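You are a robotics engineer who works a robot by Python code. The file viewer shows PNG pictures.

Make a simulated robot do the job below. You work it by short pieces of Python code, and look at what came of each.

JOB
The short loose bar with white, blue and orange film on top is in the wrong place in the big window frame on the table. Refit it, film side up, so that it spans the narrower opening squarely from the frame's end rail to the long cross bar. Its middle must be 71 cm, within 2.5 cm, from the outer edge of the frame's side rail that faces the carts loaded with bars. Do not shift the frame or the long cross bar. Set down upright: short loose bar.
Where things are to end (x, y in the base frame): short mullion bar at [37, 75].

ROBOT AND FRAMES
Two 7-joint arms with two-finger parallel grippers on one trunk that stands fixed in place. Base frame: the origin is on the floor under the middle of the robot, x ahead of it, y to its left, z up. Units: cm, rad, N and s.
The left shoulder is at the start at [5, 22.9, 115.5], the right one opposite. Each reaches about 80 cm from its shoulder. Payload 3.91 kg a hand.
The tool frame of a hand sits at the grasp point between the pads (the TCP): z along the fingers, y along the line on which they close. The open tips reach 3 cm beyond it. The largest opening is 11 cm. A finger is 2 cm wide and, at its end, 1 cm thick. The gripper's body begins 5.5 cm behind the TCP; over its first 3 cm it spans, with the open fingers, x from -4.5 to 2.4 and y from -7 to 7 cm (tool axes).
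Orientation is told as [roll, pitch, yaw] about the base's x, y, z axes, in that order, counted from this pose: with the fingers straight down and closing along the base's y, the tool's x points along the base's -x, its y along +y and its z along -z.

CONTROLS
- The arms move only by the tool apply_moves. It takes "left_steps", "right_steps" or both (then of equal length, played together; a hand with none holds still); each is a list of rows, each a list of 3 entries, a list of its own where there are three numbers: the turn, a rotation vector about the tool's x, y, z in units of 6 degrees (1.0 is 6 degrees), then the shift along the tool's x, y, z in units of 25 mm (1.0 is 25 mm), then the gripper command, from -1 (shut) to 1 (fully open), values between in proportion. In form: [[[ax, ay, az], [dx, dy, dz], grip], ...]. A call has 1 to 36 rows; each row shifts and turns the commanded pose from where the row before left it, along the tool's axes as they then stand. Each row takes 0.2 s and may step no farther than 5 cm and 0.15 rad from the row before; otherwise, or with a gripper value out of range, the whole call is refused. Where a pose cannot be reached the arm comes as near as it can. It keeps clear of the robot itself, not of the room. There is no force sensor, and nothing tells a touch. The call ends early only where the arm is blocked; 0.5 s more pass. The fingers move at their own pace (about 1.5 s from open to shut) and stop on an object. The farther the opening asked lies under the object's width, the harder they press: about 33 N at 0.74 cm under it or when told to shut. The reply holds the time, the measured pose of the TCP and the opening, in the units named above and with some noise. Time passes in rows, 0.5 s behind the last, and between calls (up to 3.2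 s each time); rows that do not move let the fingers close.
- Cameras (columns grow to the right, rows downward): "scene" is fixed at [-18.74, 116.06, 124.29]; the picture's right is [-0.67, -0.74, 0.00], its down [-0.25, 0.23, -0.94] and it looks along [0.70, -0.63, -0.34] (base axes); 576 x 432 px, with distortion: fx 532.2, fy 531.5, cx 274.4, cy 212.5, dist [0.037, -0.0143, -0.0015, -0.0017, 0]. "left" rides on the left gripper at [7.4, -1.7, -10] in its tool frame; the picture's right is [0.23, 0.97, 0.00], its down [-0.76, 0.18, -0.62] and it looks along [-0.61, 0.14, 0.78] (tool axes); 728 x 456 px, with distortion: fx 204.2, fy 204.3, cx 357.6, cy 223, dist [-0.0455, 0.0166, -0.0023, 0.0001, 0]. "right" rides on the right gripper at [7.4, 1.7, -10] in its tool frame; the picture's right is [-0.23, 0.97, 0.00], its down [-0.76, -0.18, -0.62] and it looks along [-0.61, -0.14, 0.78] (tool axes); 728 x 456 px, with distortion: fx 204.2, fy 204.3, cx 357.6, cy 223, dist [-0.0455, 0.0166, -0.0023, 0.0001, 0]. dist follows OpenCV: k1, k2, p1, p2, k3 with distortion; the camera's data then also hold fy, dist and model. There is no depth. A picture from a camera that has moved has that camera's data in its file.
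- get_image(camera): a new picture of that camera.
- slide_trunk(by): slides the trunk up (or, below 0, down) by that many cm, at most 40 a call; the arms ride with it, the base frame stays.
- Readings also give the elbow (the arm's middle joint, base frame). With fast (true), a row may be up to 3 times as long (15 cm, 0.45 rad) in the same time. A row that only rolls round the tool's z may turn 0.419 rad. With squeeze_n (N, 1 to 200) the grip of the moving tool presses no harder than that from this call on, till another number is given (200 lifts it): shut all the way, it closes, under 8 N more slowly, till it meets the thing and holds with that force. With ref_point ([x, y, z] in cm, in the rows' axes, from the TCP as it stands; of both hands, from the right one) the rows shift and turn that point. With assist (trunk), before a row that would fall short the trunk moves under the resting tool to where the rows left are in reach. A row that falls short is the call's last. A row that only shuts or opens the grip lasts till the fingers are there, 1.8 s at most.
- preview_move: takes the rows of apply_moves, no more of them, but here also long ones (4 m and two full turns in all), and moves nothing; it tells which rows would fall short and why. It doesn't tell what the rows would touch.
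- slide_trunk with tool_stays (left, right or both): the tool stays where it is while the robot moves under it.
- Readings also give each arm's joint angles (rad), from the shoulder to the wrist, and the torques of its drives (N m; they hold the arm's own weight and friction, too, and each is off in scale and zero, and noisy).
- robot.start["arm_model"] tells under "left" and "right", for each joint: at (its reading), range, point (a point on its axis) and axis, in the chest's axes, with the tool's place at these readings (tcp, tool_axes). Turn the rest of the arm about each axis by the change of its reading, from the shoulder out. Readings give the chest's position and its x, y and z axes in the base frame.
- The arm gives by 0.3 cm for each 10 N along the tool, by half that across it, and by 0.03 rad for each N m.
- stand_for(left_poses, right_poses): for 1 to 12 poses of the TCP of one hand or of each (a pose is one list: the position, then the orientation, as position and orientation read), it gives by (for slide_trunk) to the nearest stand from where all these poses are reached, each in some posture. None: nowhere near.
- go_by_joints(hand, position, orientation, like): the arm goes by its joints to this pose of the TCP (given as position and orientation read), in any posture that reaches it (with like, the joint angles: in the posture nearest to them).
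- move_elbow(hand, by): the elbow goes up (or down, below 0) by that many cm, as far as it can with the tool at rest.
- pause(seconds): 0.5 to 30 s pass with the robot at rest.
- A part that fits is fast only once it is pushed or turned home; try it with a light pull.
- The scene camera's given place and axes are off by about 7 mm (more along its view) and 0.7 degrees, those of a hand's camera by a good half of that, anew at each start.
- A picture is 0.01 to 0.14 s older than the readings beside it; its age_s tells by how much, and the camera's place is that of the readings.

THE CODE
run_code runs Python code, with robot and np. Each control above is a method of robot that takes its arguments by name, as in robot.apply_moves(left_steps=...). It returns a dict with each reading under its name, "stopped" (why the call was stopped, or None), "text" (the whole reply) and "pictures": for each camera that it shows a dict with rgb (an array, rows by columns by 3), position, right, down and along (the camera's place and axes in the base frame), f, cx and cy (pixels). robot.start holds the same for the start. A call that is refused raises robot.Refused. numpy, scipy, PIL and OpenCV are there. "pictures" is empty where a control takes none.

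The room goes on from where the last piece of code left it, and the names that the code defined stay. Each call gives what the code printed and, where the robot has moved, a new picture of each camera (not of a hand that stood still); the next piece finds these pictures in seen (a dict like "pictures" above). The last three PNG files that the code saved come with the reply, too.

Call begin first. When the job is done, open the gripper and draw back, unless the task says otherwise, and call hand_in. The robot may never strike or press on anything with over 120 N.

Request:
begin()

```text
The code runs in /workdir/runs/start0.
time_s: 0.0
left_position: [28.98, 41.87, 105.9]
left_orientation: [0.001, 0.001, 0.0]
left_finger_gap: 11.01
left_joint angles: [0.55, 1.967, -0.426, 2.171, 1.936, -1.51, 0.401]
left_joint torques: [3.18, 8.71, 5.95, -1.84, 0.1, 0.12, -0.01]
left_elbow: [0.68, 51.88, 125.77]
right_position: [35.28, 0.48, 112.68]
right_orientation: [0.0, 0.001, 0.0]
right_finger_gap: 10.99
right_joint angles: [1.841, 0.246, -1.333, 1.778, -1.243, 1.801, -1.538]
right_joint torques: [11.68, 0.89, 5.48, -0.31, 0.08, -0.09, -0.1]
right_elbow: [34.31, -28.71, 124.15]
trunk travel left (down, up): [-37.5, 12.8]
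chest position: [0.0, -0.1, 115.5]
chest axes: [[1.0, 0.0, 0.0], [0.0, 1.0, 0.0], [0.0, 0.0, 1.0]]
at 0 s; pictures: scene, right, left
```

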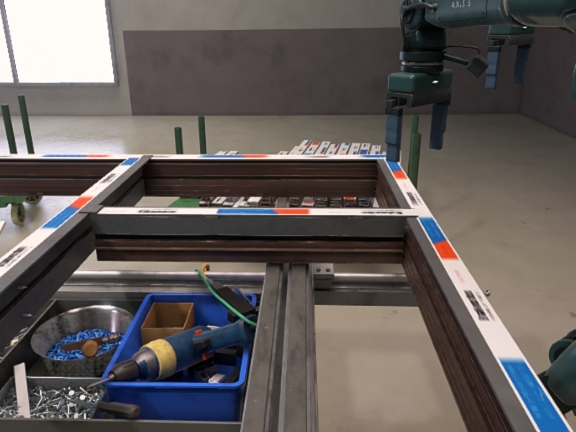

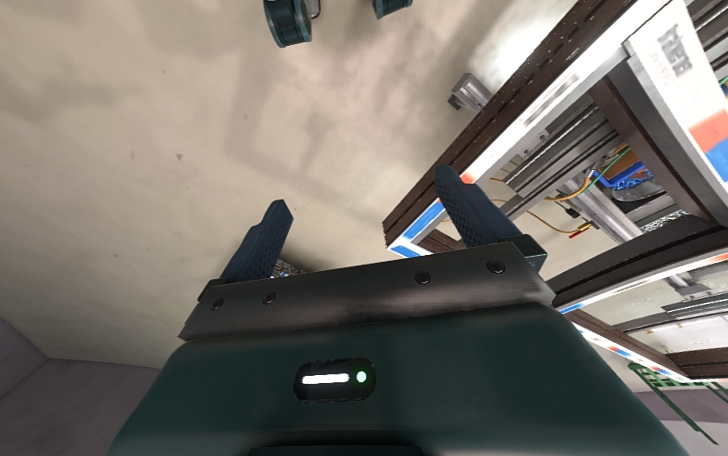

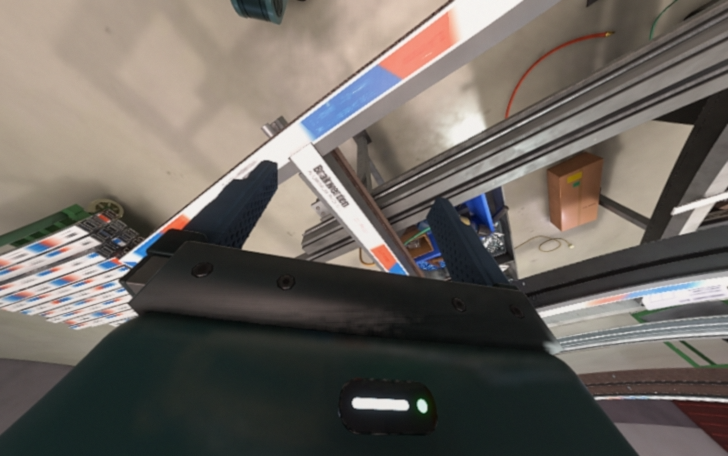

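```python
import cv2, json
from PIL import Image
S=robot.start
print(S.keys())
for k,v in S.items():
    if k not in('pictures',): print(k, v)
for c,p in S['pictures'].items():
    print(c,{k:v for k,v in p.items() if k!='rgb'})
def save(p,name,sc=2,box=None):
    im=p['rgb'] if isinstance(p,dict) else p
    if box: im=im[box[1]:box[3],box[0]:box[2]]
    im=cv2.resize(np.asarray(im),None,fx=sc,fy=sc,interpolation=cv2.INTER_CUBIC)
    Image.fromarray(im).save(name)
save(S['pictures']['scene'],'a.png',2.5)
save(S['pictures']['left'],'b.png',2)
save(S['pictures']['right'],'c.png',2)
```

```text
dict_keys(['stopped', 'text', 'time_s', 'left_position', 'left_orientation', 'left_finger_gap', 'left_joint angles', 'left_joint torques', 'left_elbow', 'right_position', 'right_orientation', 'right_finger_gap', 'right_joint angles', 'right_joint torques', 'right_elbow', 'trunk travel left (down, up)', 'chest position', 'chest axes', 'pictures', 'arm_model'])
stopped None
text time_s: 0.0
left_position: [28.98, 41.87, 105.9]
left_orientation: [0.001, 0.001, 0.0]
left_finger_gap: 11.01
left_joint angles: [0.55, 1.967, -0.426, 2.171, 1.936, -1.51, 0.401]
left_joint torques: [3.18, 8.71, 5.95, -1.84, 0.1, 0.12, -0.01]
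left_elbow: [0.68, 51.88, 125.77]
right_position: [35.28, 0.48, 112.68]
right_orientation: [0.0, 0.001, 0.0]
right_finger_gap: 10.99
right_joint angles: [1.841, 0.246, -1.333, 1.778, -1.243, 1.801, -1.538]
right_joint torques: [11.68, 0.89, 5.48, -0.31, 0.08, -0.09, -0.1]
right_elbow: [34.31, -28.71, 124.15]
trunk travel left (down, up): [-37.5, 12.8]
chest position: [0.0, -0.1, 115.5]
chest axes: [[1.0, 0.0, 0.0], [0.0, 1.0, 0.0], [0.0, 0.0, 1.0]]
time_s 0.0
left_position [28.98, 41.87, 105.9]
left_orientation [0.001, 0.001, 0.0]
left_finger_gap 11.01
left_joint angles [0.55, 1.967, -0.426, 2.171, 1.936, -1.51, 0.401]
left_joint torques [3.18, 8.71, 5.95, -1.84, 0.1, 0.12, -0.01]
left_elbow [0.68, 51.88, 125.77]
right_position [35.28, 0.48, 112.68]
right_orientation [0.0, 0.001, 0.0]
right_finger_gap 10.99
right_joint angles [1.841, 0.246, -1.333, 1.778, -1.243, 1.801, -1.538]
right_joint torques [11.68, 0.89, 5.48, -0.31, 0.08, -0.09, -0.1]
right_elbow [34.31, -28.71, 124.15]
trunk travel left (down, up) [-37.5, 12.8]
chest position [0.0, -0.1, 115.5]
chest axes [[1.0, 0.0, 0.0], [0.0, 1.0, 0.0], [0.0, 0.0, 1.0]]
arm_model {'left': {'at': [0.54943, 1.96611, -0.42534, 2.17049, 1.93592, -1.51006, 0.40108], 'range': [[-1.15192, 2.96706], [-0.40143, 2.56563], [-2.56563, 2.56563], [0.03491, 2.51327], [-2.86234, 2.86234], [-2.00713, 2.00713], [-3.00197, 3.00197]], 'point': [[5.0, 16.46, 0.0], [5.0, 22.9, 0.0], [3.13, 31.48, 3.05], [0.72, 51.83, 10.48], [10.31, 49.79, 10.61], [29.05, 41.84, 9.37], [29.05, 41.84, 3.87]], 'axis': [[0.0, -1.0, 0.0], [0.8528, 0.0, 0.5222], [0.2011, -0.9228, -0.3285], [0.0871, 0.3508, -0.9324], [-0.9189, 0.3897, 0.0608], [-0.3904, -0.9207, 0.0001], [0.0001, 0.0001, 1.0]], 'slides': [False, False, False, False, False, False, False], 'tcp': [29.05,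 41.84, -9.63], 'tool_axes': [[-1.0, 0.0, 0.0001], [0.0, 1.0, -0.0001], [-0.0001, -0.0001, -1.0]]}, 'right': {'at': [1.84132, 0.24574, -1.33361, 1.77936, -1.24285, 1.80188, -1.53711], 'range': [[-1.15192, 2.96706], [-0.40143, 2.56563], [-2.56563, 2.56563], [0.03491, 2.51327], [-2.86234, 2.86234], [-2.00713, 2.00713], [-3.00197, 3.00197]], 'point': [[5.0, -16.46, 0.0], [5.0, -22.9, 0.0], [13.69, -25.16, 2.41], [34.31, -28.56, 8.61], [35.9, -19.3, 11.45], [35.24, 0.54, 16.13], [35.24, 0.54, 10.63]], 'axis': [[0.0, -1.0, 0.0], [0.2672, 0.0, -0.9636], [0.9347, -0.2433, 0.2592], [-0.3148, -0.2279, 0.9214], [-0.032, 0.9728, 0.2296], [-0.9995, -0.0329, 0.0], [0.0, 0.0006, -1.0]], 'slides': [False, False, False, False, False, False, False], 'tcp': [35.24, 0.55, -2.87], 'tool_axes': [[-1.0, 0.0008, 0.0], [0.0008, 1.0, 0.0006], [0.0, 0.0006, -1.0]]}}
scene {'position': array([-18.74, 116.06, 124.29]), 'right': array([-0.6676, -0.7445,  0.    ]), 'down': array([-0.252,  0.226, -0.941]), 'along': array([ 0.7006, -0.6282, -0.3385]), 'f': 532.2, 'cx': 274.4, 'cy': 212.5, 'fy': 531.5, 'dist': array([ 0.037 , -0.0143, -0.0015, -0.0017,  0.    ]), 'model': 'radial', 'age_s': 0.097}
right {'position': array([ 27.98,   2.13, 122.66]), 'right': array([2.275e-01, 9.738e-01, 4.000e-04]), 'down': array([ 0.7607, -0.1781,  0.6243]), 'along': array([ 0.608 , -0.1417, -0.7812]), 'f': 204.2, 'cx': 357.6, 'cy': 223.0, 'fy': 204.3, 'dist': array([-0.0455,  0.0166, -0.0023,  0.0001,  0.    ]), 'model': 'radial', 'age_s': 0.032}
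left {'position': array([ 21.67,  40.21, 116.05]), 'right': array([-2.272e-01,  9.738e-01, -8.000e-04]), 'down': array([0.762 , 0.1782, 0.6226]), 'along': array([ 0.6064,  0.1408, -0.7825]), 'f': 204.2, 'cx': 357.6, 'cy': 223.0, 'fy': 204.3, 'dist': array([-0.0455,  0.0166, -0.0023,  0.0001,  0.    ]), 'model': 'radial', 'age_s': 0.046}
at 0 s; pictures: a.png, b.png, c.png
```

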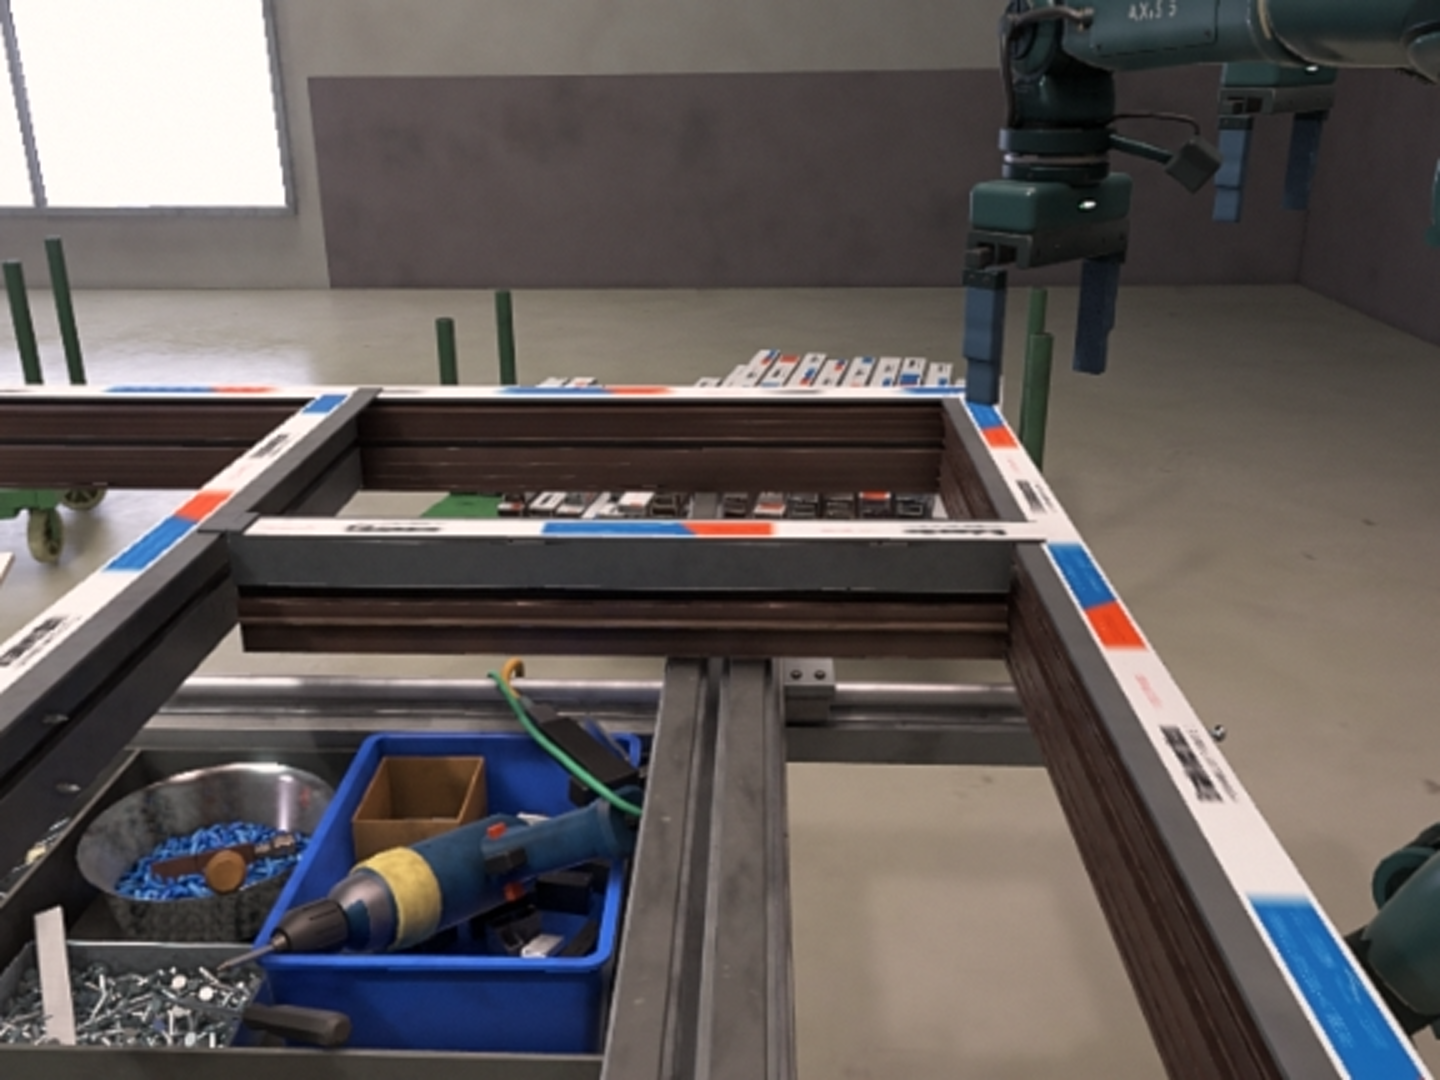

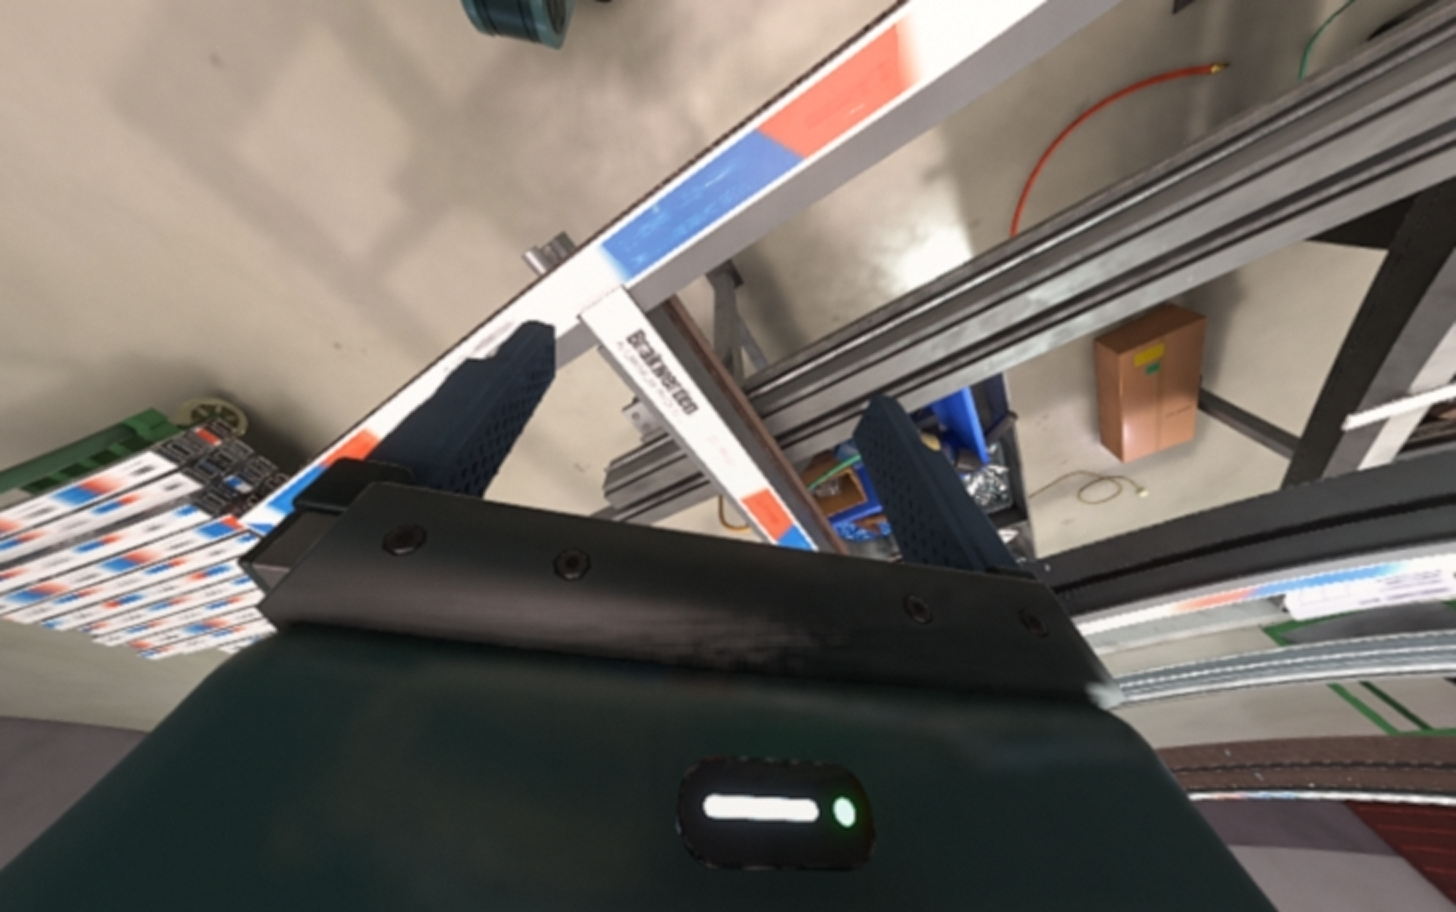

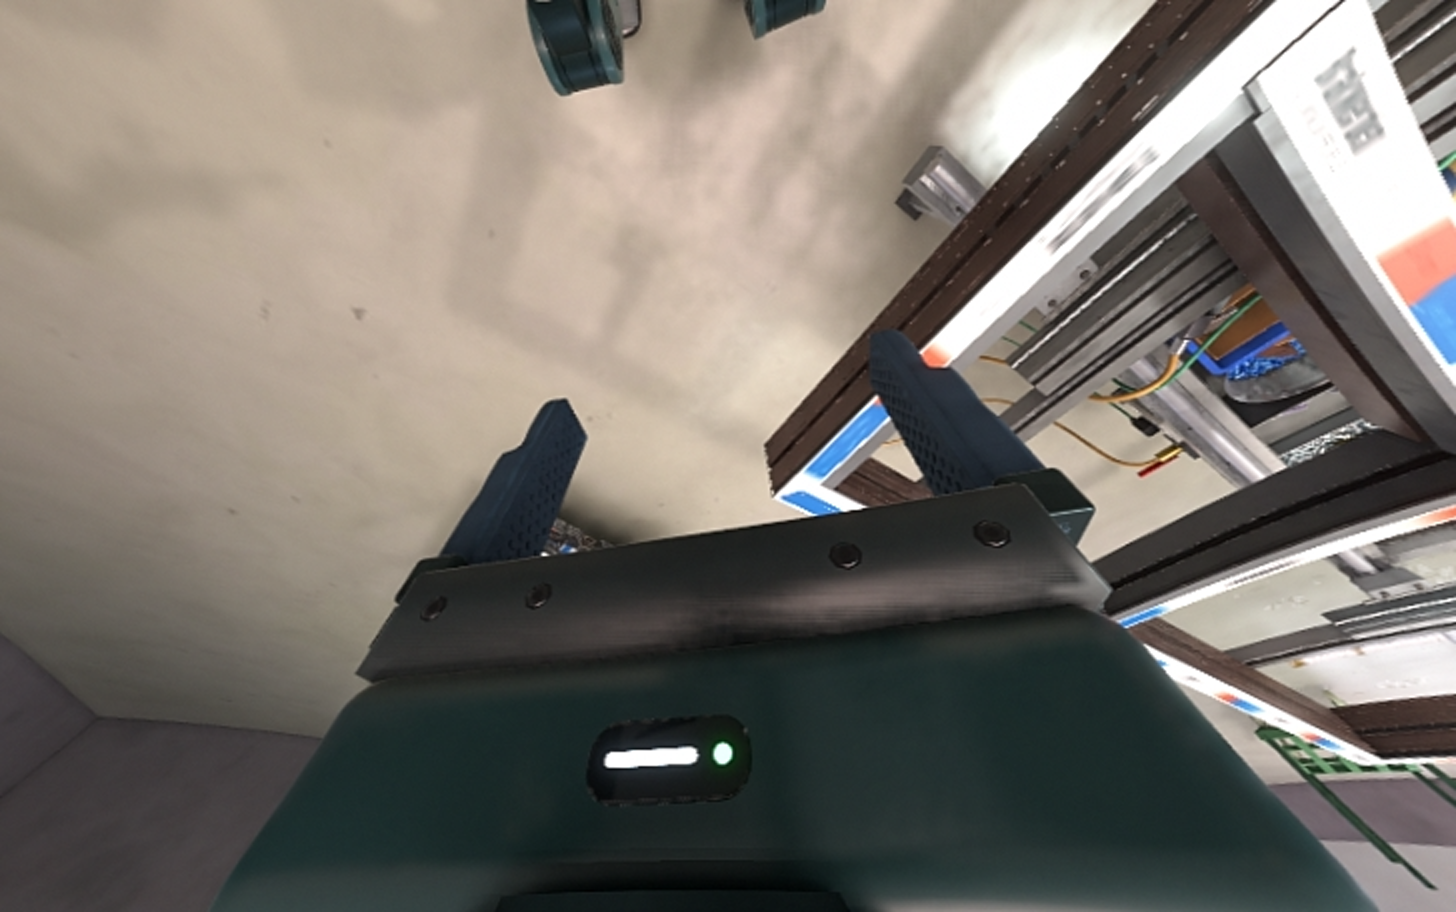

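```python
from scipy.spatial.transform import Rotation as Rot
def Kd(p): return np.array([[p['f'],0,p['cx']],[0,p['fy'],p['cy']],[0,0,1.]]), np.array(p['dist'],float)
def Rc(p): return np.array([p['right'],p['down'],p['along']],float)
def ray(p,u,v):
    K,d=Kd(p)
    x=cv2.undistortPointsIter(np.array([[[u,v]]],float),K,d,None,None,(3,100,1e-9))[0,0]
    r=Rc(p).T@np.array([x[0],x[1],1]); return np.array(p['position'],float), r/np.linalg.norm(r)
def onz(p,u,v,z):
    o,r=ray(p,u,v); return o+r*(z-o[2])/r[2]
def proj(p,X):
    X=np.asarray(X,float); sh=X.shape[:-1]; X=X.reshape(-1,3)
    c=(X-np.array(p['position']))@Rc(p).T
    x=c[:,0]/c[:,2]; y=c[:,1]/c[:,2]; k1,k2,p1,p2,k3=p['dist']
    r2=x*x+y*y; f=1+k1*r2+k2*r2*r2+k3*r2**3
    xd=x*f+2*p1*x*y+p2*(r2+2*x*x); yd=y*f+p1*(r2+2*y*y)+2*p2*x*y
    uv=np.stack([p['f']*xd+p['cx'],p['fy']*yd+p['cy']],1)
    lim=5.5 if p['f']<300 else 0.8
    uv[(c[:,2]<=0.1)|(r2>lim)]=-1000
    return uv.reshape(sh+(2,))
def tri(obs):
    A=np.zeros((3,3));b=np.zeros(3);R=[]
    for p,u,v in obs:
        o,r=ray(p,u,v);M=np.eye(3)-np.outer(r,r);A+=M;b+=M@o;R.append((o,M))
    X=np.linalg.solve(A,b);return X,[round(float(np.linalg.norm(M@(X-o))),2) for o,M in R]
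np.set_printoptions(precision=2,suppress=True)
P0=S['pictures'];sc,l,r=P0['scene'],P0['left'],P0['right']
# corners of the bar lip at end rail
print('near lip corner',tri([(sc,1046/2.5,539/2.5),(l,623/2,286/2)]))
print('far lip corner',tri([(sc,1033/2.5,521/2.5),(l,580/2,315/2),(r,1250/2,85/2)]))
print('frame corner',tri([(l,243/2,522/2),(r,776/2,496/2)]))
print('blue start',tri([(sc,1085/2.5,544/2.5),(l,600/2,243/2)]))
print('blue/red',tri([(sc,1117/2.5,601/2.5),(l,757/2,128/2)]))
print('blue/red in',tri([(sc,1085/2.5,611/2.5),(l,804/2,158/2)]))
print('red end',tri([(sc,1146/2.5,646/2.5),(l,898/2,23/2)]))
```

```text
near lip corner (array([30.6 , 36.71, 91.3 ]), [0.32, 0.32])
far lip corner (array([33.59, 33.74, 90.7 ]), [0.68, 0.63, 0.35])
frame corner (array([62.09,  1.29, 90.04]), [0.04, 0.04])
blue start (array([28.46, 35.17, 91.18]), [0.24, 0.24])
blue/red (array([21.51, 42.33, 90.97]), [0.28, 0.28])
blue/red in (array([22.13, 45.03, 90.83]), [0.27, 0.27])
red end (array([16.61, 47.27, 91.01]), [0.27, 0.27])
at 0 s; pictures: none, as the robot has not moved
```

```python
def ortho(p,z,org,ang,ur,vr,res=0.15,grid=10):
    # u axis at angle ang, v = u rotated +90; picture: u right, v up
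    eu=np.array([np.cos(ang),np.sin(ang),0]);ev=np.array([-np.sin(ang),np.cos(ang),0])
    us=np.arange(ur[0],ur[1],res);vs=np.arange(vr[1],vr[0],-res)
    U,V=np.meshgrid(us,vs)
    X=np.array([org[0],org[1],z])+U[...,None]*eu+V[...,None]*ev
    uv=proj(p,X).astype(np.float32)
    im=cv2.remap(np.asarray(p['rgb']),uv[...,0],uv[...,1],cv2.INTER_CUBIC)
    if grid:
        ov=im.copy()
        for u in np.arange(np.ceil(ur[0]/grid)*grid,ur[1],grid):
            x=int(round((u-ur[0])/res));cv2.line(ov,(x,0),(x,im.shape[0]),(0,255,0),1)
        for v in np.arange(np.ceil(vr[0]/grid)*grid,vr[1],grid):
            y=int(round((vr[1]-v)/res));cv2.line(ov,(0,y),(im.shape[1],y),(0,255,0),1)
        im=cv2.addWeighted(im,0.7,ov,0.3,0)
        for u in np.arange(np.ceil(ur[0]/grid)*grid,ur[1],grid):
            x=int(round((u-ur[0])/res));cv2.putText(im,'%g'%u,(x+2,12),0,0.4,(255,255,0),1)
        for v in np.arange(np.ceil(vr[0]/grid)*grid,vr[1],grid):
            y=int(round((vr[1]-v)/res));cv2.putText(im,'%g'%v,(2,y-2),0,0.4,(255,255,0),1)
    return im
for n,p in (('a',sc),('b',l),('c',r)):
    Image.fromarray(ortho(p,91,(0,0),0,(-20,130),(-15,125),0.15)).save(n+'.png')
```

```text
at 0 s; pictures: a.png, b.png, c.png
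```

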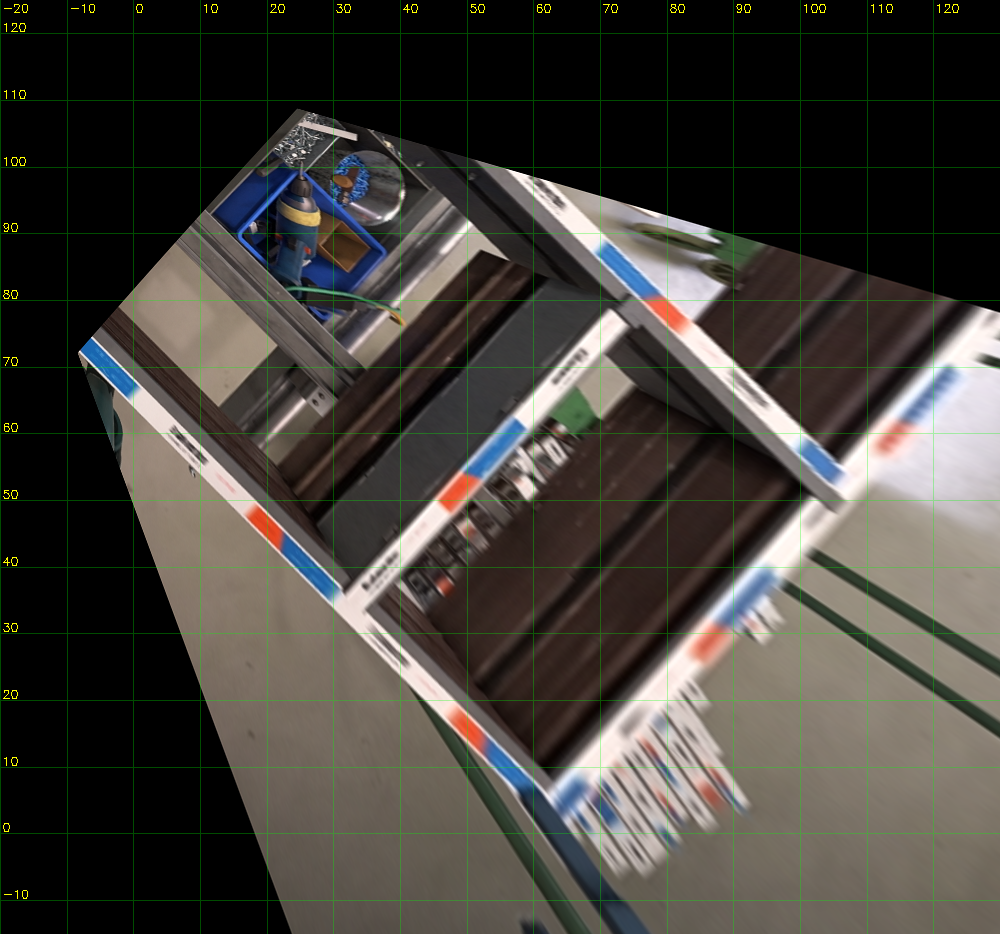

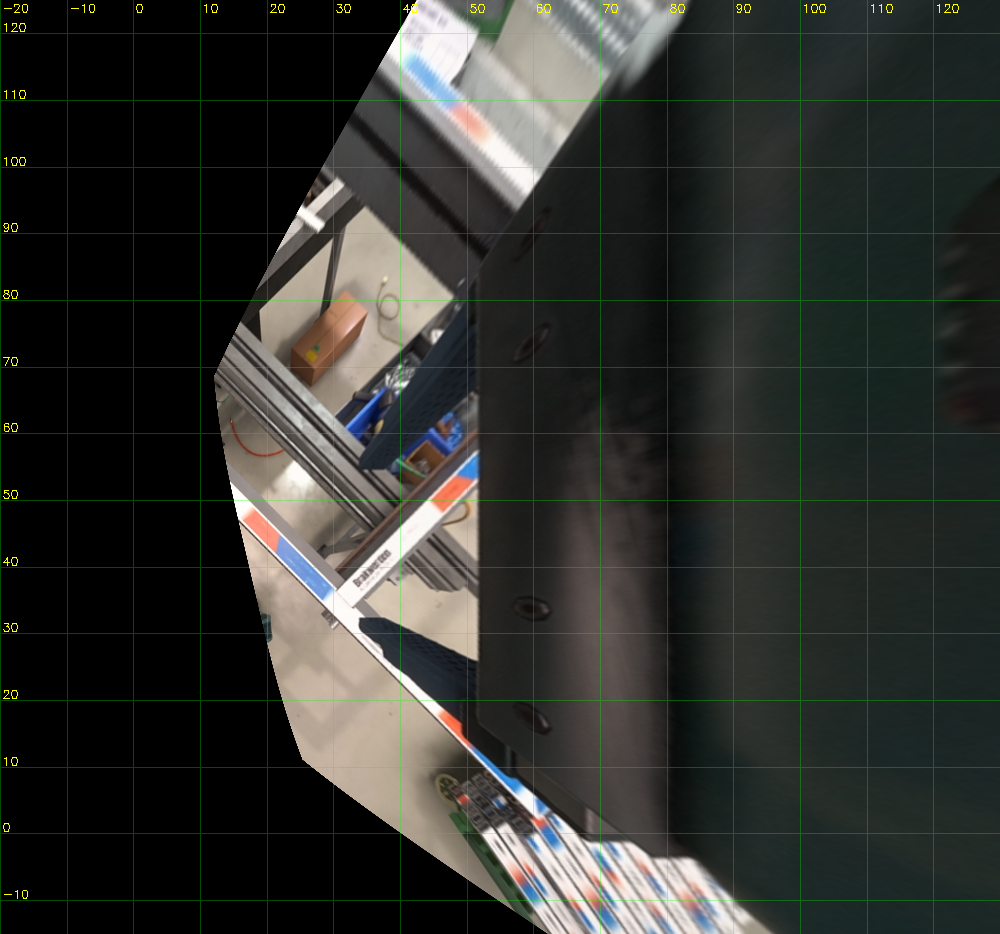

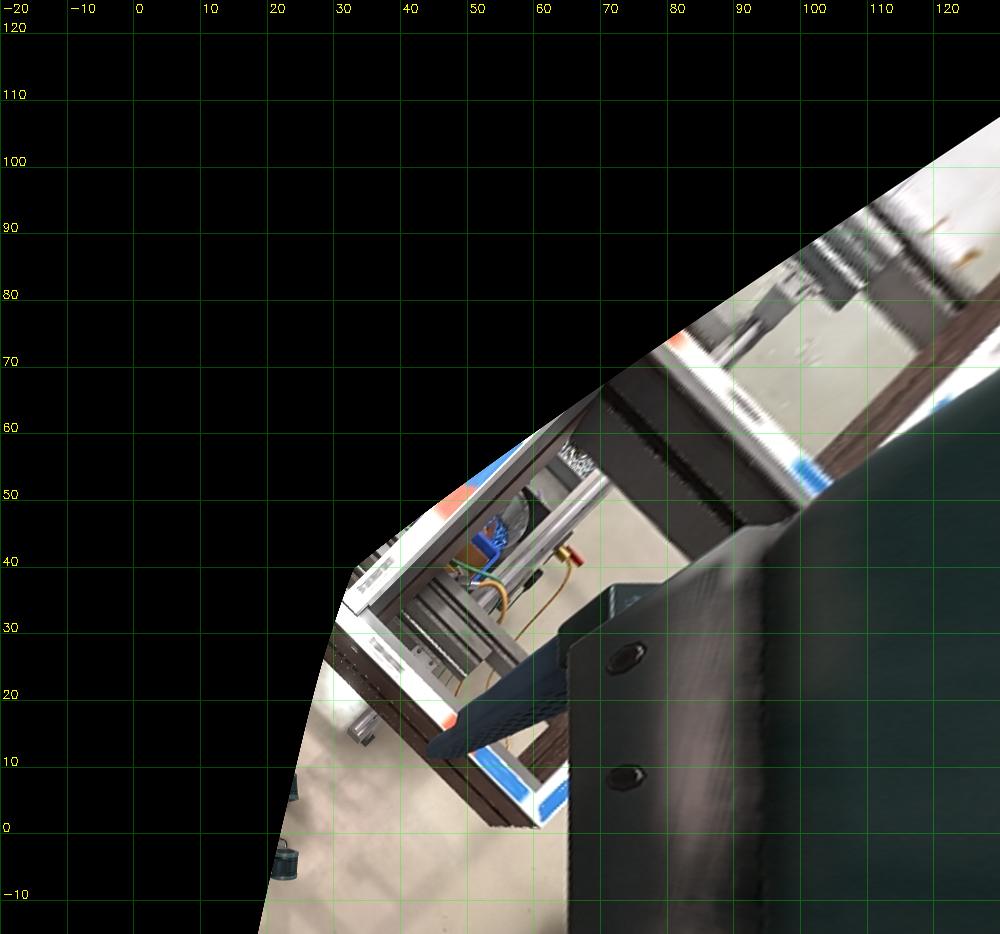

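```python
R0=np.diag([-1.,1,-1])
def RM(o): return Rot.from_euler('xyz',o).as_matrix()@R0
def EU(R): return Rot.from_matrix(R@R0).as_euler('xyz')
last=S
G={'left':1.0,'right':1.0}
def pose(h='left'): return np.array(last[h+'_position'],float),RM(last[h+'_orientation'])
def rows_to(p0,Ra,p1,Rb,g,step=3.0,astep=0.1,n=None):
    rv=Rot.from_matrix(Ra.T@Rb).as_rotvec()
    if n is None: n=int(max(1,np.ceil(np.linalg.norm(p1-p0)/step),np.ceil(np.linalg.norm(rv)/astep)))
    rows=[];R=Ra.copy();d=(p1-p0)/n
    for i in range(n):
        rows.append([(rv/n/np.radians(6)).tolist(),(R.T@d/2.5).tolist(),float(g)])
        R=R@Rot.from_rotvec(rv/n).as_matrix()
    return rows
def show(res,h='left'):
    print('t',res['time_s'],'stopped',res['stopped'],'pos',res[h+'_position'],'ori',res[h+'_orientation'],'gap',res[h+'_finger_gap'])
    print('   q',res[h+'_joint angles'],'tau',res[h+'_joint torques'],'elbow',res[h+'_elbow'],'chest',res['chest position'])
def go(p,o,h='left',g=None,step=3.0,astep=0.1,prev=False,**kw):
    global last
    if g is not None and not prev: G[h]=g
    p0,Ra=pose(h)
    rows=rows_to(p0,Ra,np.array(p,float),RM(o),G[h],step,astep)
    if prev:
        r_=robot.preview_move(**{h+'_steps':rows});print(r_['text']);return r_
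    last=robot.apply_moves(**{h+'_steps':rows},**kw);show(last,h);return last
Q=np.pi/4
print(robot.stand_for(left_poses=[[53,56,88,0,0,Q],[53,56,108,0,0,Q],[37,75,88,0,0,Q],[37,75,108,0,0,Q]])['text'])
go([42,46,110],[0,0,Q],prev=True)
```

```text
by: None
every row is in reach
at 0 s; pictures: scene
```

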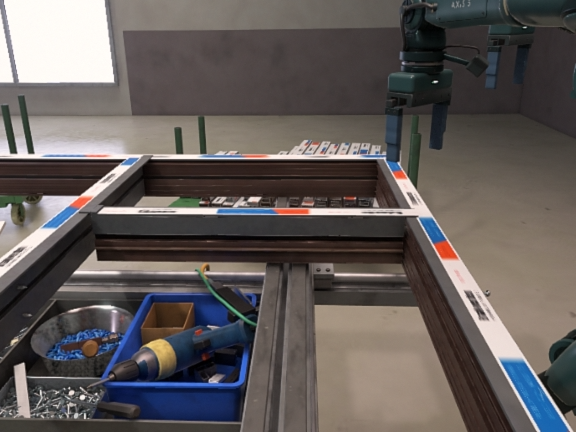

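```python
for P in ([53,56],[37,75]):
  for z in (88,104):
    for pit in (0,-10,-15,-20,-25):
        print(P,z,pit,robot.stand_for(left_poses=[[P[0],P[1],z,0,np.radians(pit),Q]])['text'], RM([0,np.radians(pit),Q])[:,2])
go([42,46,110],[0,0,Q])
```

```text
[53, 56] 88 0 by: None [ 0.  0. -1.]
[53, 56] 88 -10 by: -10.0 [ 0.12  0.12 -0.98]
[53, 56] 88 -15 by: -10.0 [ 0.18  0.18 -0.97]
[53, 56] 88 -20 by: -10.0 [ 0.24  0.24 -0.94]
[53, 56] 88 -25 by: -10.0 [ 0.3   0.3  -0.91]
[53, 56] 104 0 by: None [ 0.  0. -1.]
[53, 56] 104 -10 by: 0.0 [ 0.12  0.12 -0.98]
[53, 56] 104 -15 by: 0.0 [ 0.18  0.18 -0.97]
[53, 56] 104 -20 by: 0.0 [ 0.24  0.24 -0.94]
[53, 56] 104 -25 by: 0.0 [ 0.3   0.3  -0.91]
[37, 75] 88 0 by: None [ 0.  0. -1.]
[37, 75] 88 -10 by: -10.0 [ 0.12  0.12 -0.98]
[37, 75] 88 -15 by: -10.0 [ 0.18  0.18 -0.97]
[37, 75] 88 -20 by: -10.0 [ 0.24  0.24 -0.94]
[37, 75] 88 -25 by: -10.0 [ 0.3   0.3  -0.91]
[37, 75] 104 0 by: None [ 0.  0. -1.]
[37, 75] 104 -10 by: 10.0 [ 0.12  0.12 -0.98]
[37, 75] 104 -15 by: 0.0 [ 0.18  0.18 -0.97]
[37, 75] 104 -20 by: 0.0 [ 0.24  0.24 -0.94]
[37, 75] 104 -25 by: 0.0 [ 0.3   0.3  -0.91]
t 2.1 stopped None pos [42.15, 45.8, 110.01] ori [-0.006, 0.004, 0.783] gap 11.01
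   q [-0.326, 2.128, 0.276, 1.585, 2.101, -1.473, 0.939] tau [8.17, 9.44, 5.88, -2.31, 0.01, 0.2, 0.05] elbow [12.3, 48.86, 130.74] chest [-0.01, -0.09, 115.5]
at 2 s; pictures: scene, left
```

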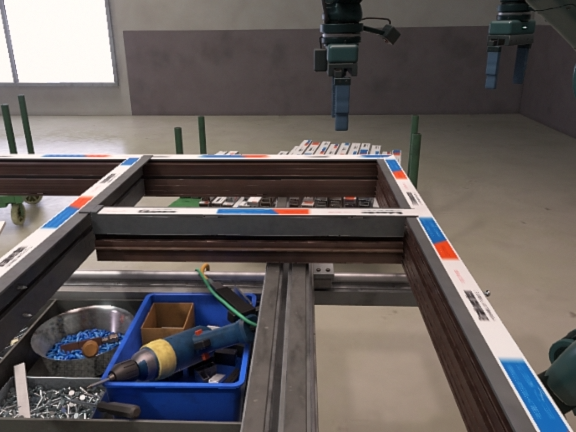

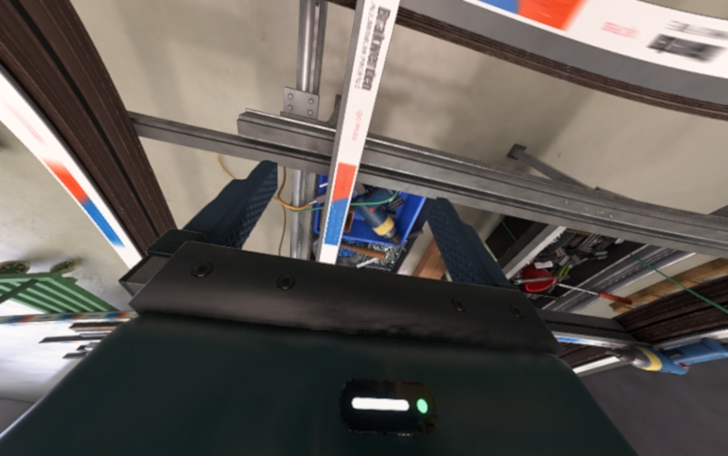

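```python
PICS={}
PICS['s0']=sc;PICS['l0']=l;PICS['r0']=r
PICS['l1']=seen['left']
def snap(n,c='left'):
    PICS[n]=robot.get_image(camera=c)['pictures'][c];return PICS[n]
go([48,52,110],[0,np.radians(-25),Q]);snap('l2')
go([40,62,108],[0,np.radians(-25),Q]);snap('l3')
save(PICS['l2'],'a.png',2,(0,0,728,350));save(PICS['l3'],'b.png',2,(0,0,728,350))
```

```text
t 3.6 stopped None pos [47.94, 52.06, 109.94] ori [0.002, -0.44, 0.783] gap 11.01
   q [-0.335, 2.145, 0.215, 1.593, 1.735, -1.157, 1.03] tau [8.52, 9.54, 5.86, -2.57, -0.3, 0.37, 0.11] elbow [12.49, 48.77, 131.13] chest [-0.02, -0.09, 115.5]
t 5.0 stopped None pos [40.1, 62.15, 108.09] ori [0.004, -0.439, 0.787] gap 11.01
   q [0.229, 1.915, -0.274, 1.585, 1.602, -1.211, 0.771] tau [4.56, 13.27, 7.22, -1.48, -0.23, 0.3, 0.05] elbow [4.81, 52.37, 125.44] chest [0.01, -0.11, 115.47]
at 5 s; pictures: scene, left, a.png, b.png
```

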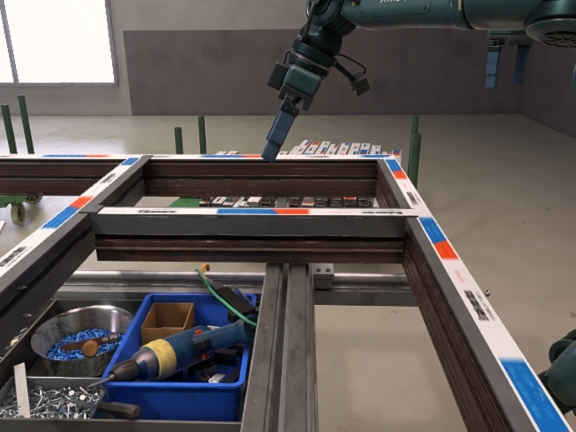

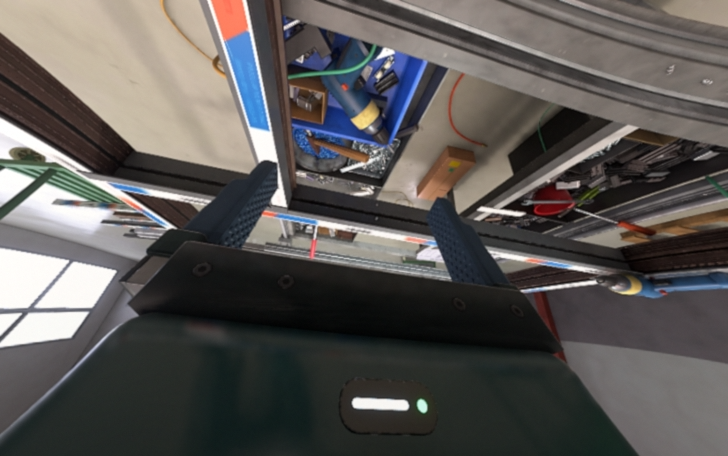

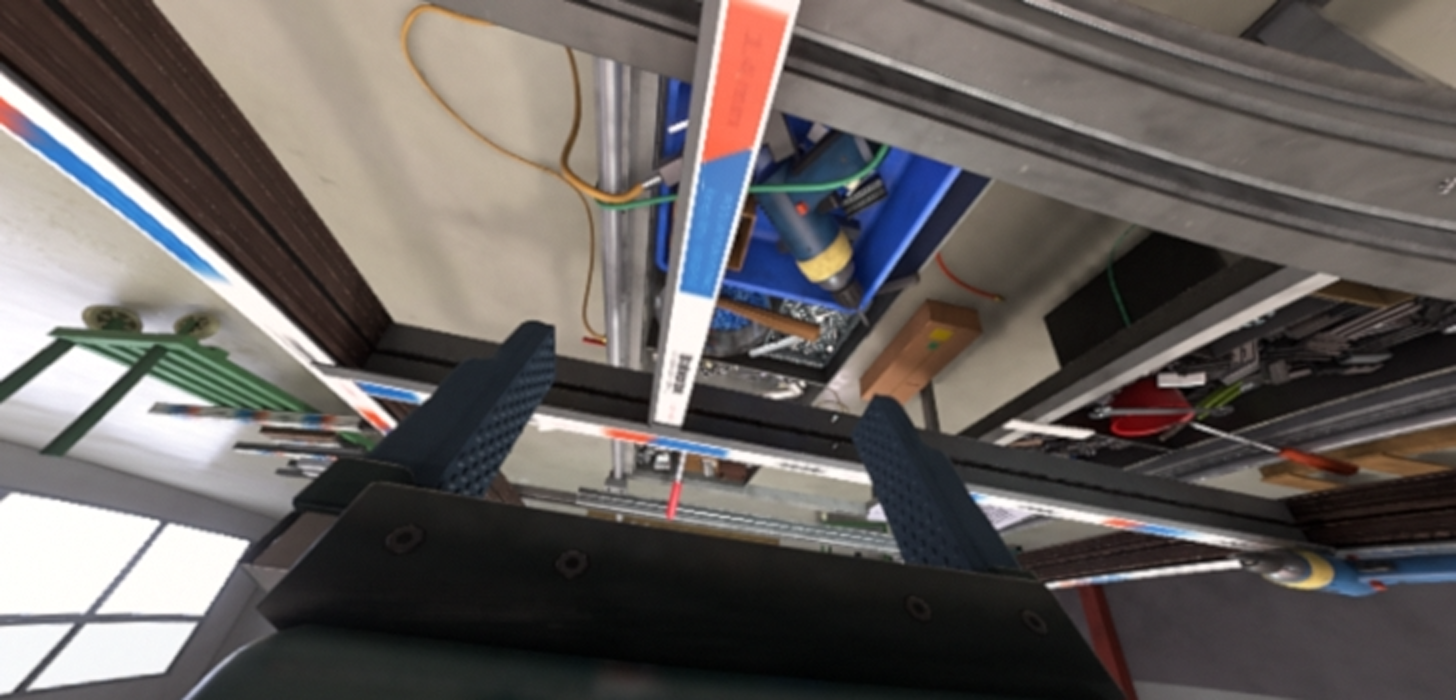

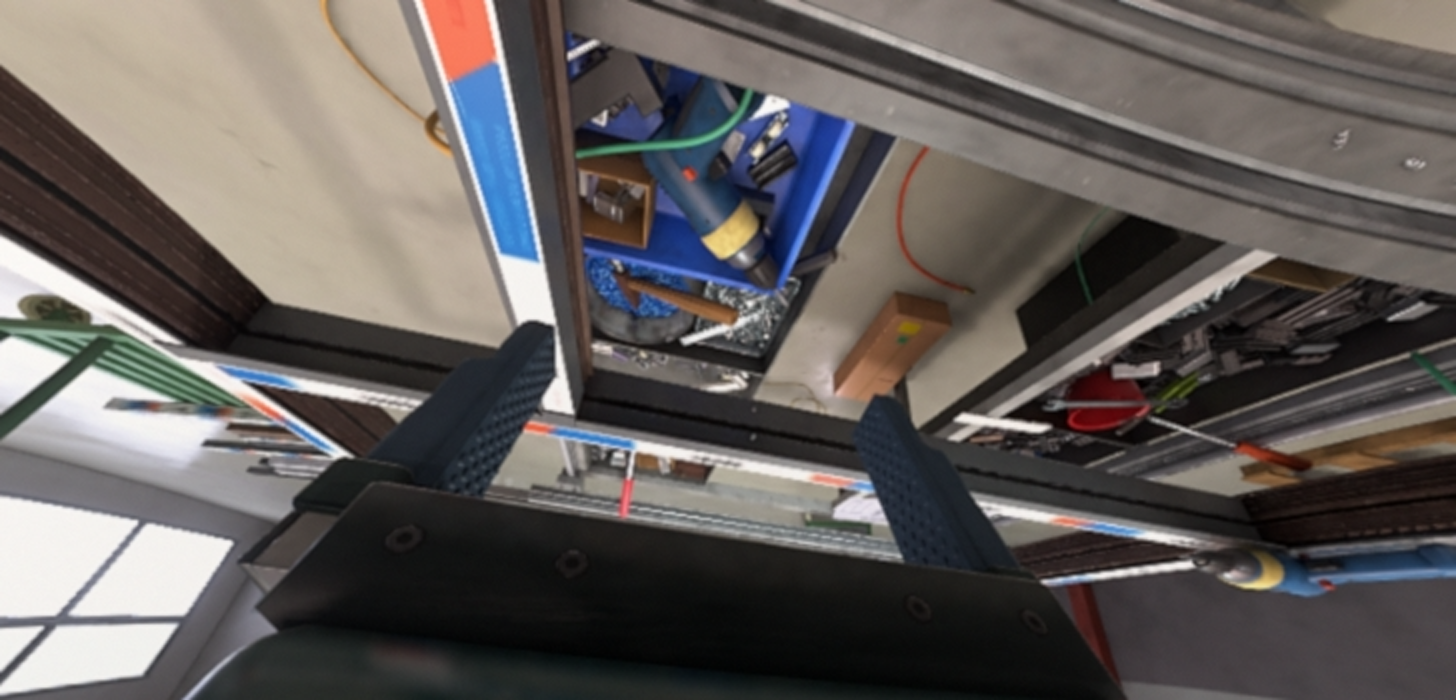

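```python
O=np.array([61.5,1.2])
ims=[ortho(PICS[k],91,O,Q,(-10,80),(-8,100),0.18) for k in ('s0','l0','l1','l2','l3','r0')]
Image.fromarray(np.hstack(ims[:3])).save('a.png');Image.fromarray(np.hstack(ims[3:])).save('b.png')
save(snap('s1','scene'),'c.png',6,(0,180,200,340))
```

```text
at 5 s; pictures: a.png, b.png, c.png
```

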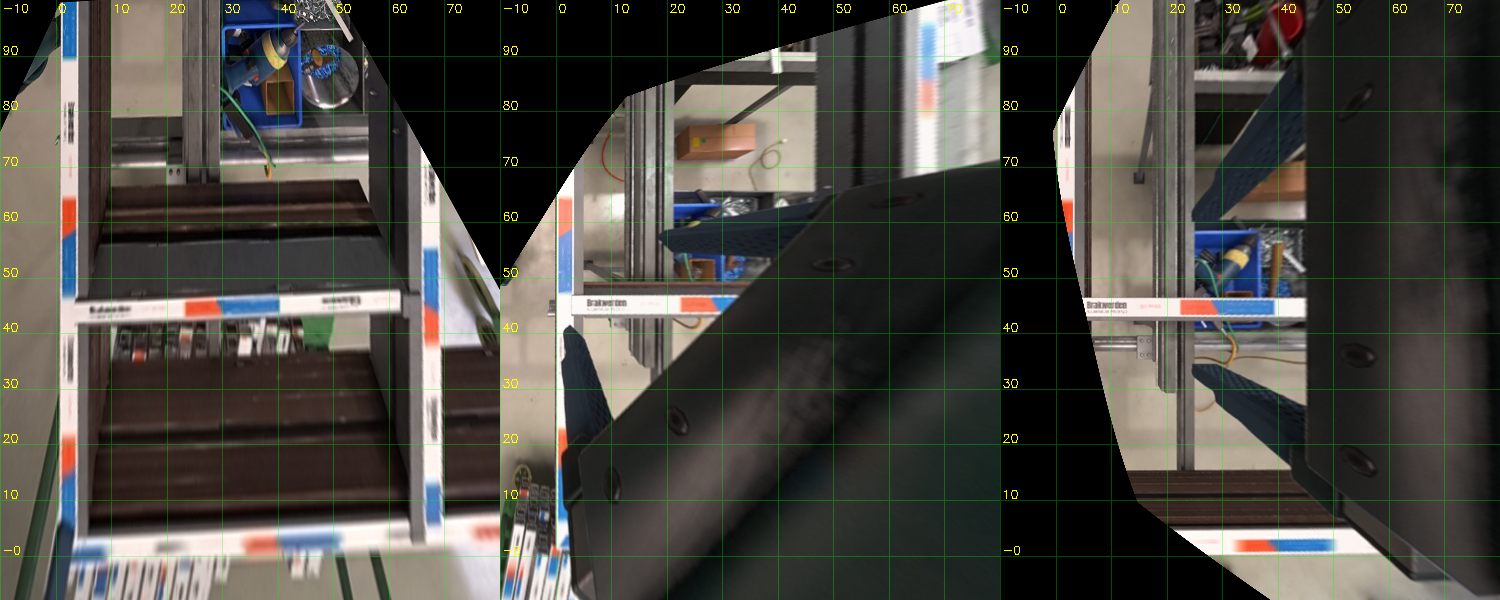

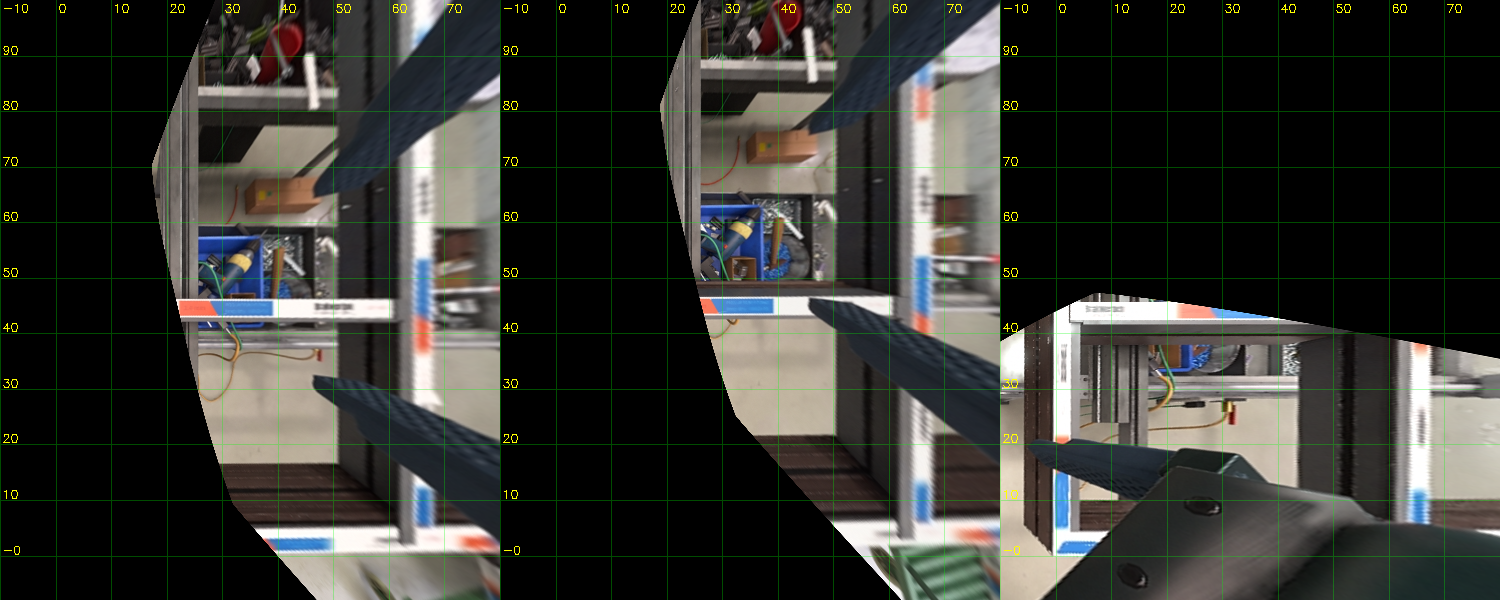

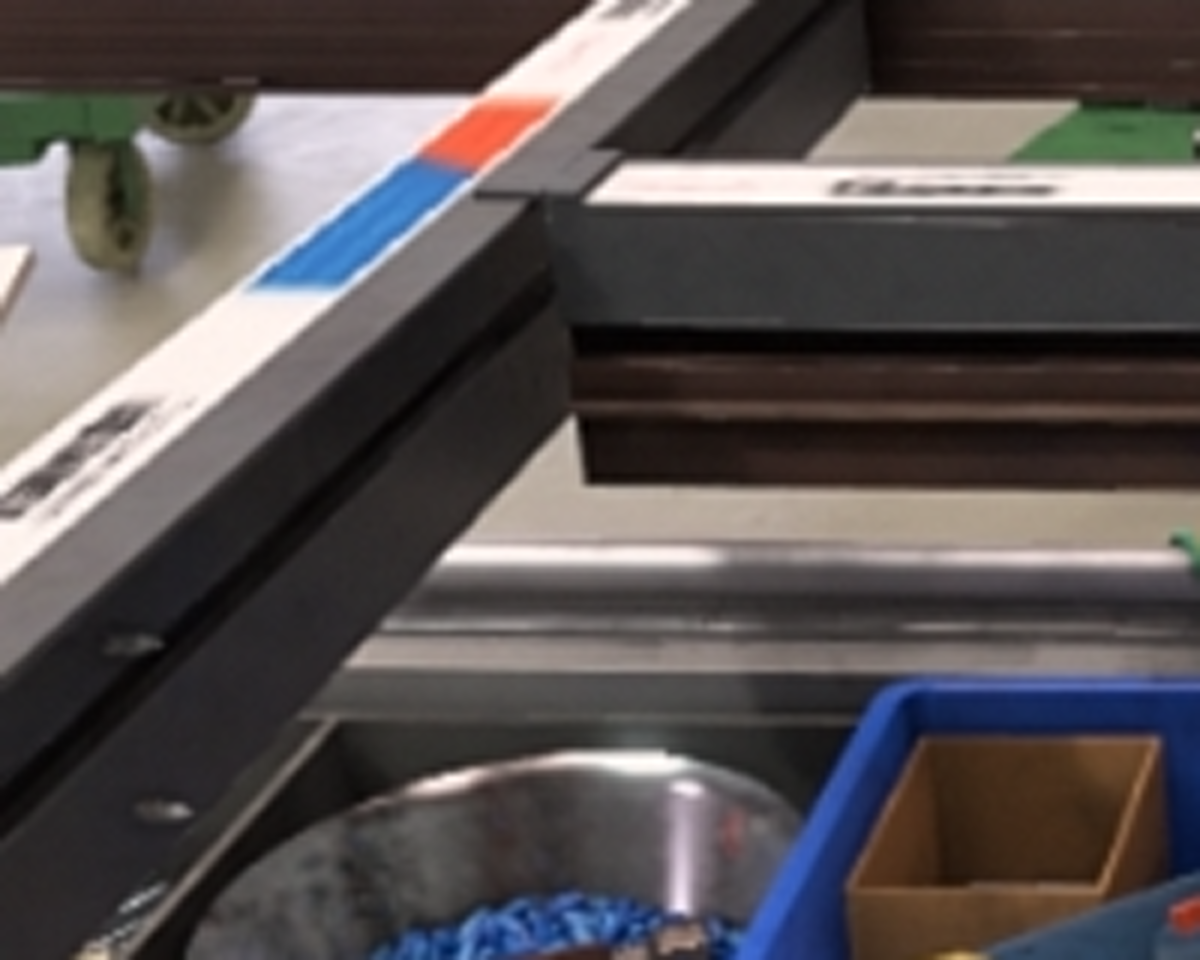

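```python
ea=np.array([np.cos(Q),np.sin(Q),0]);eb=np.array([-np.sin(Q),np.cos(Q),0])
def F(a,b,z): return np.array([O[0],O[1],0])+a*ea+b*eb+np.array([0,0,z])
def toF(X):
    d=np.array(X,float)-np.array([O[0],O[1],0]);return np.array([d@ea,d@eb,d[2]])
print(toF([5,22.9,115.5]),toF(sc['position']))
print('screw up',[ (toF(t[0]),t[1]) for t in [tri([(PICS['s1'],132/6,180+645/6),(PICS['l2'],834/2,417/2),(PICS['l3'],752/2,437/2)])]])
print('screw lo',[ (toF(t[0]),t[1]) for t in [tri([(PICS['s1'],165/6,180+810/6),(PICS['l3'],755/2,409/2)])]])
go(F(12,54,104),[0,0,Q],prev=True)
go(F(3,50,102),[0,0,-Q],prev=True)
```

```text
[-24.61  55.3  115.5 ] [ 24.48 137.96 124.29]
screw up [(array([64.8 , 69.08, 85.7 ]), [1.44, 2.82, 1.46])]
screw lo [(array([65.13, 69.66, 82.56]), [0.06, 0.06])]
every row is in reach
every row is in reach
at 5 s; pictures: scene
```

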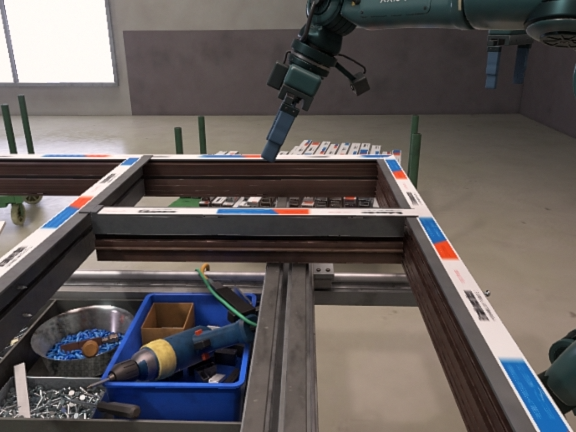

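```python
go(F(15,55,106),[0,0,0.2]);snap('l4')
go(F(6.5,52,99),[0,0,-Q]);snap('l5')
save(PICS['l4'],'a.png',2,(0,0,728,350));save(PICS['l5'],'b.png',4,(180,0,540,280))
```

```text
t 7.0 stopped None pos [33.2, 50.53, 105.96] ori [0.0, -0.005, 0.195] gap 11.01
   q [0.361, 1.939, -0.356, 1.822, 1.913, -1.51, 0.305] tau [3.86, 10.46, 6.92, -1.97, 0.05, 0.09, 0.05] elbow [3.25, 52.26, 126.05] chest [0.03, 0.07, 115.6]
t 9.5 stopped None pos [29.29, 42.68, 99.1] ori [-0.005, 0.003, -0.778] gap 11.01
   q [0.508, 1.923, -0.614, 2.192, 1.784, -1.337, -0.374] tau [2.89, 9.01, 6.05, -1.28, 0.1, 0.02, -0.01] elbow [1.73, 52.31, 124.72] chest [0.05, 0.07, 115.6]
at 9 s; pictures: scene, left, a.png, b.png
```

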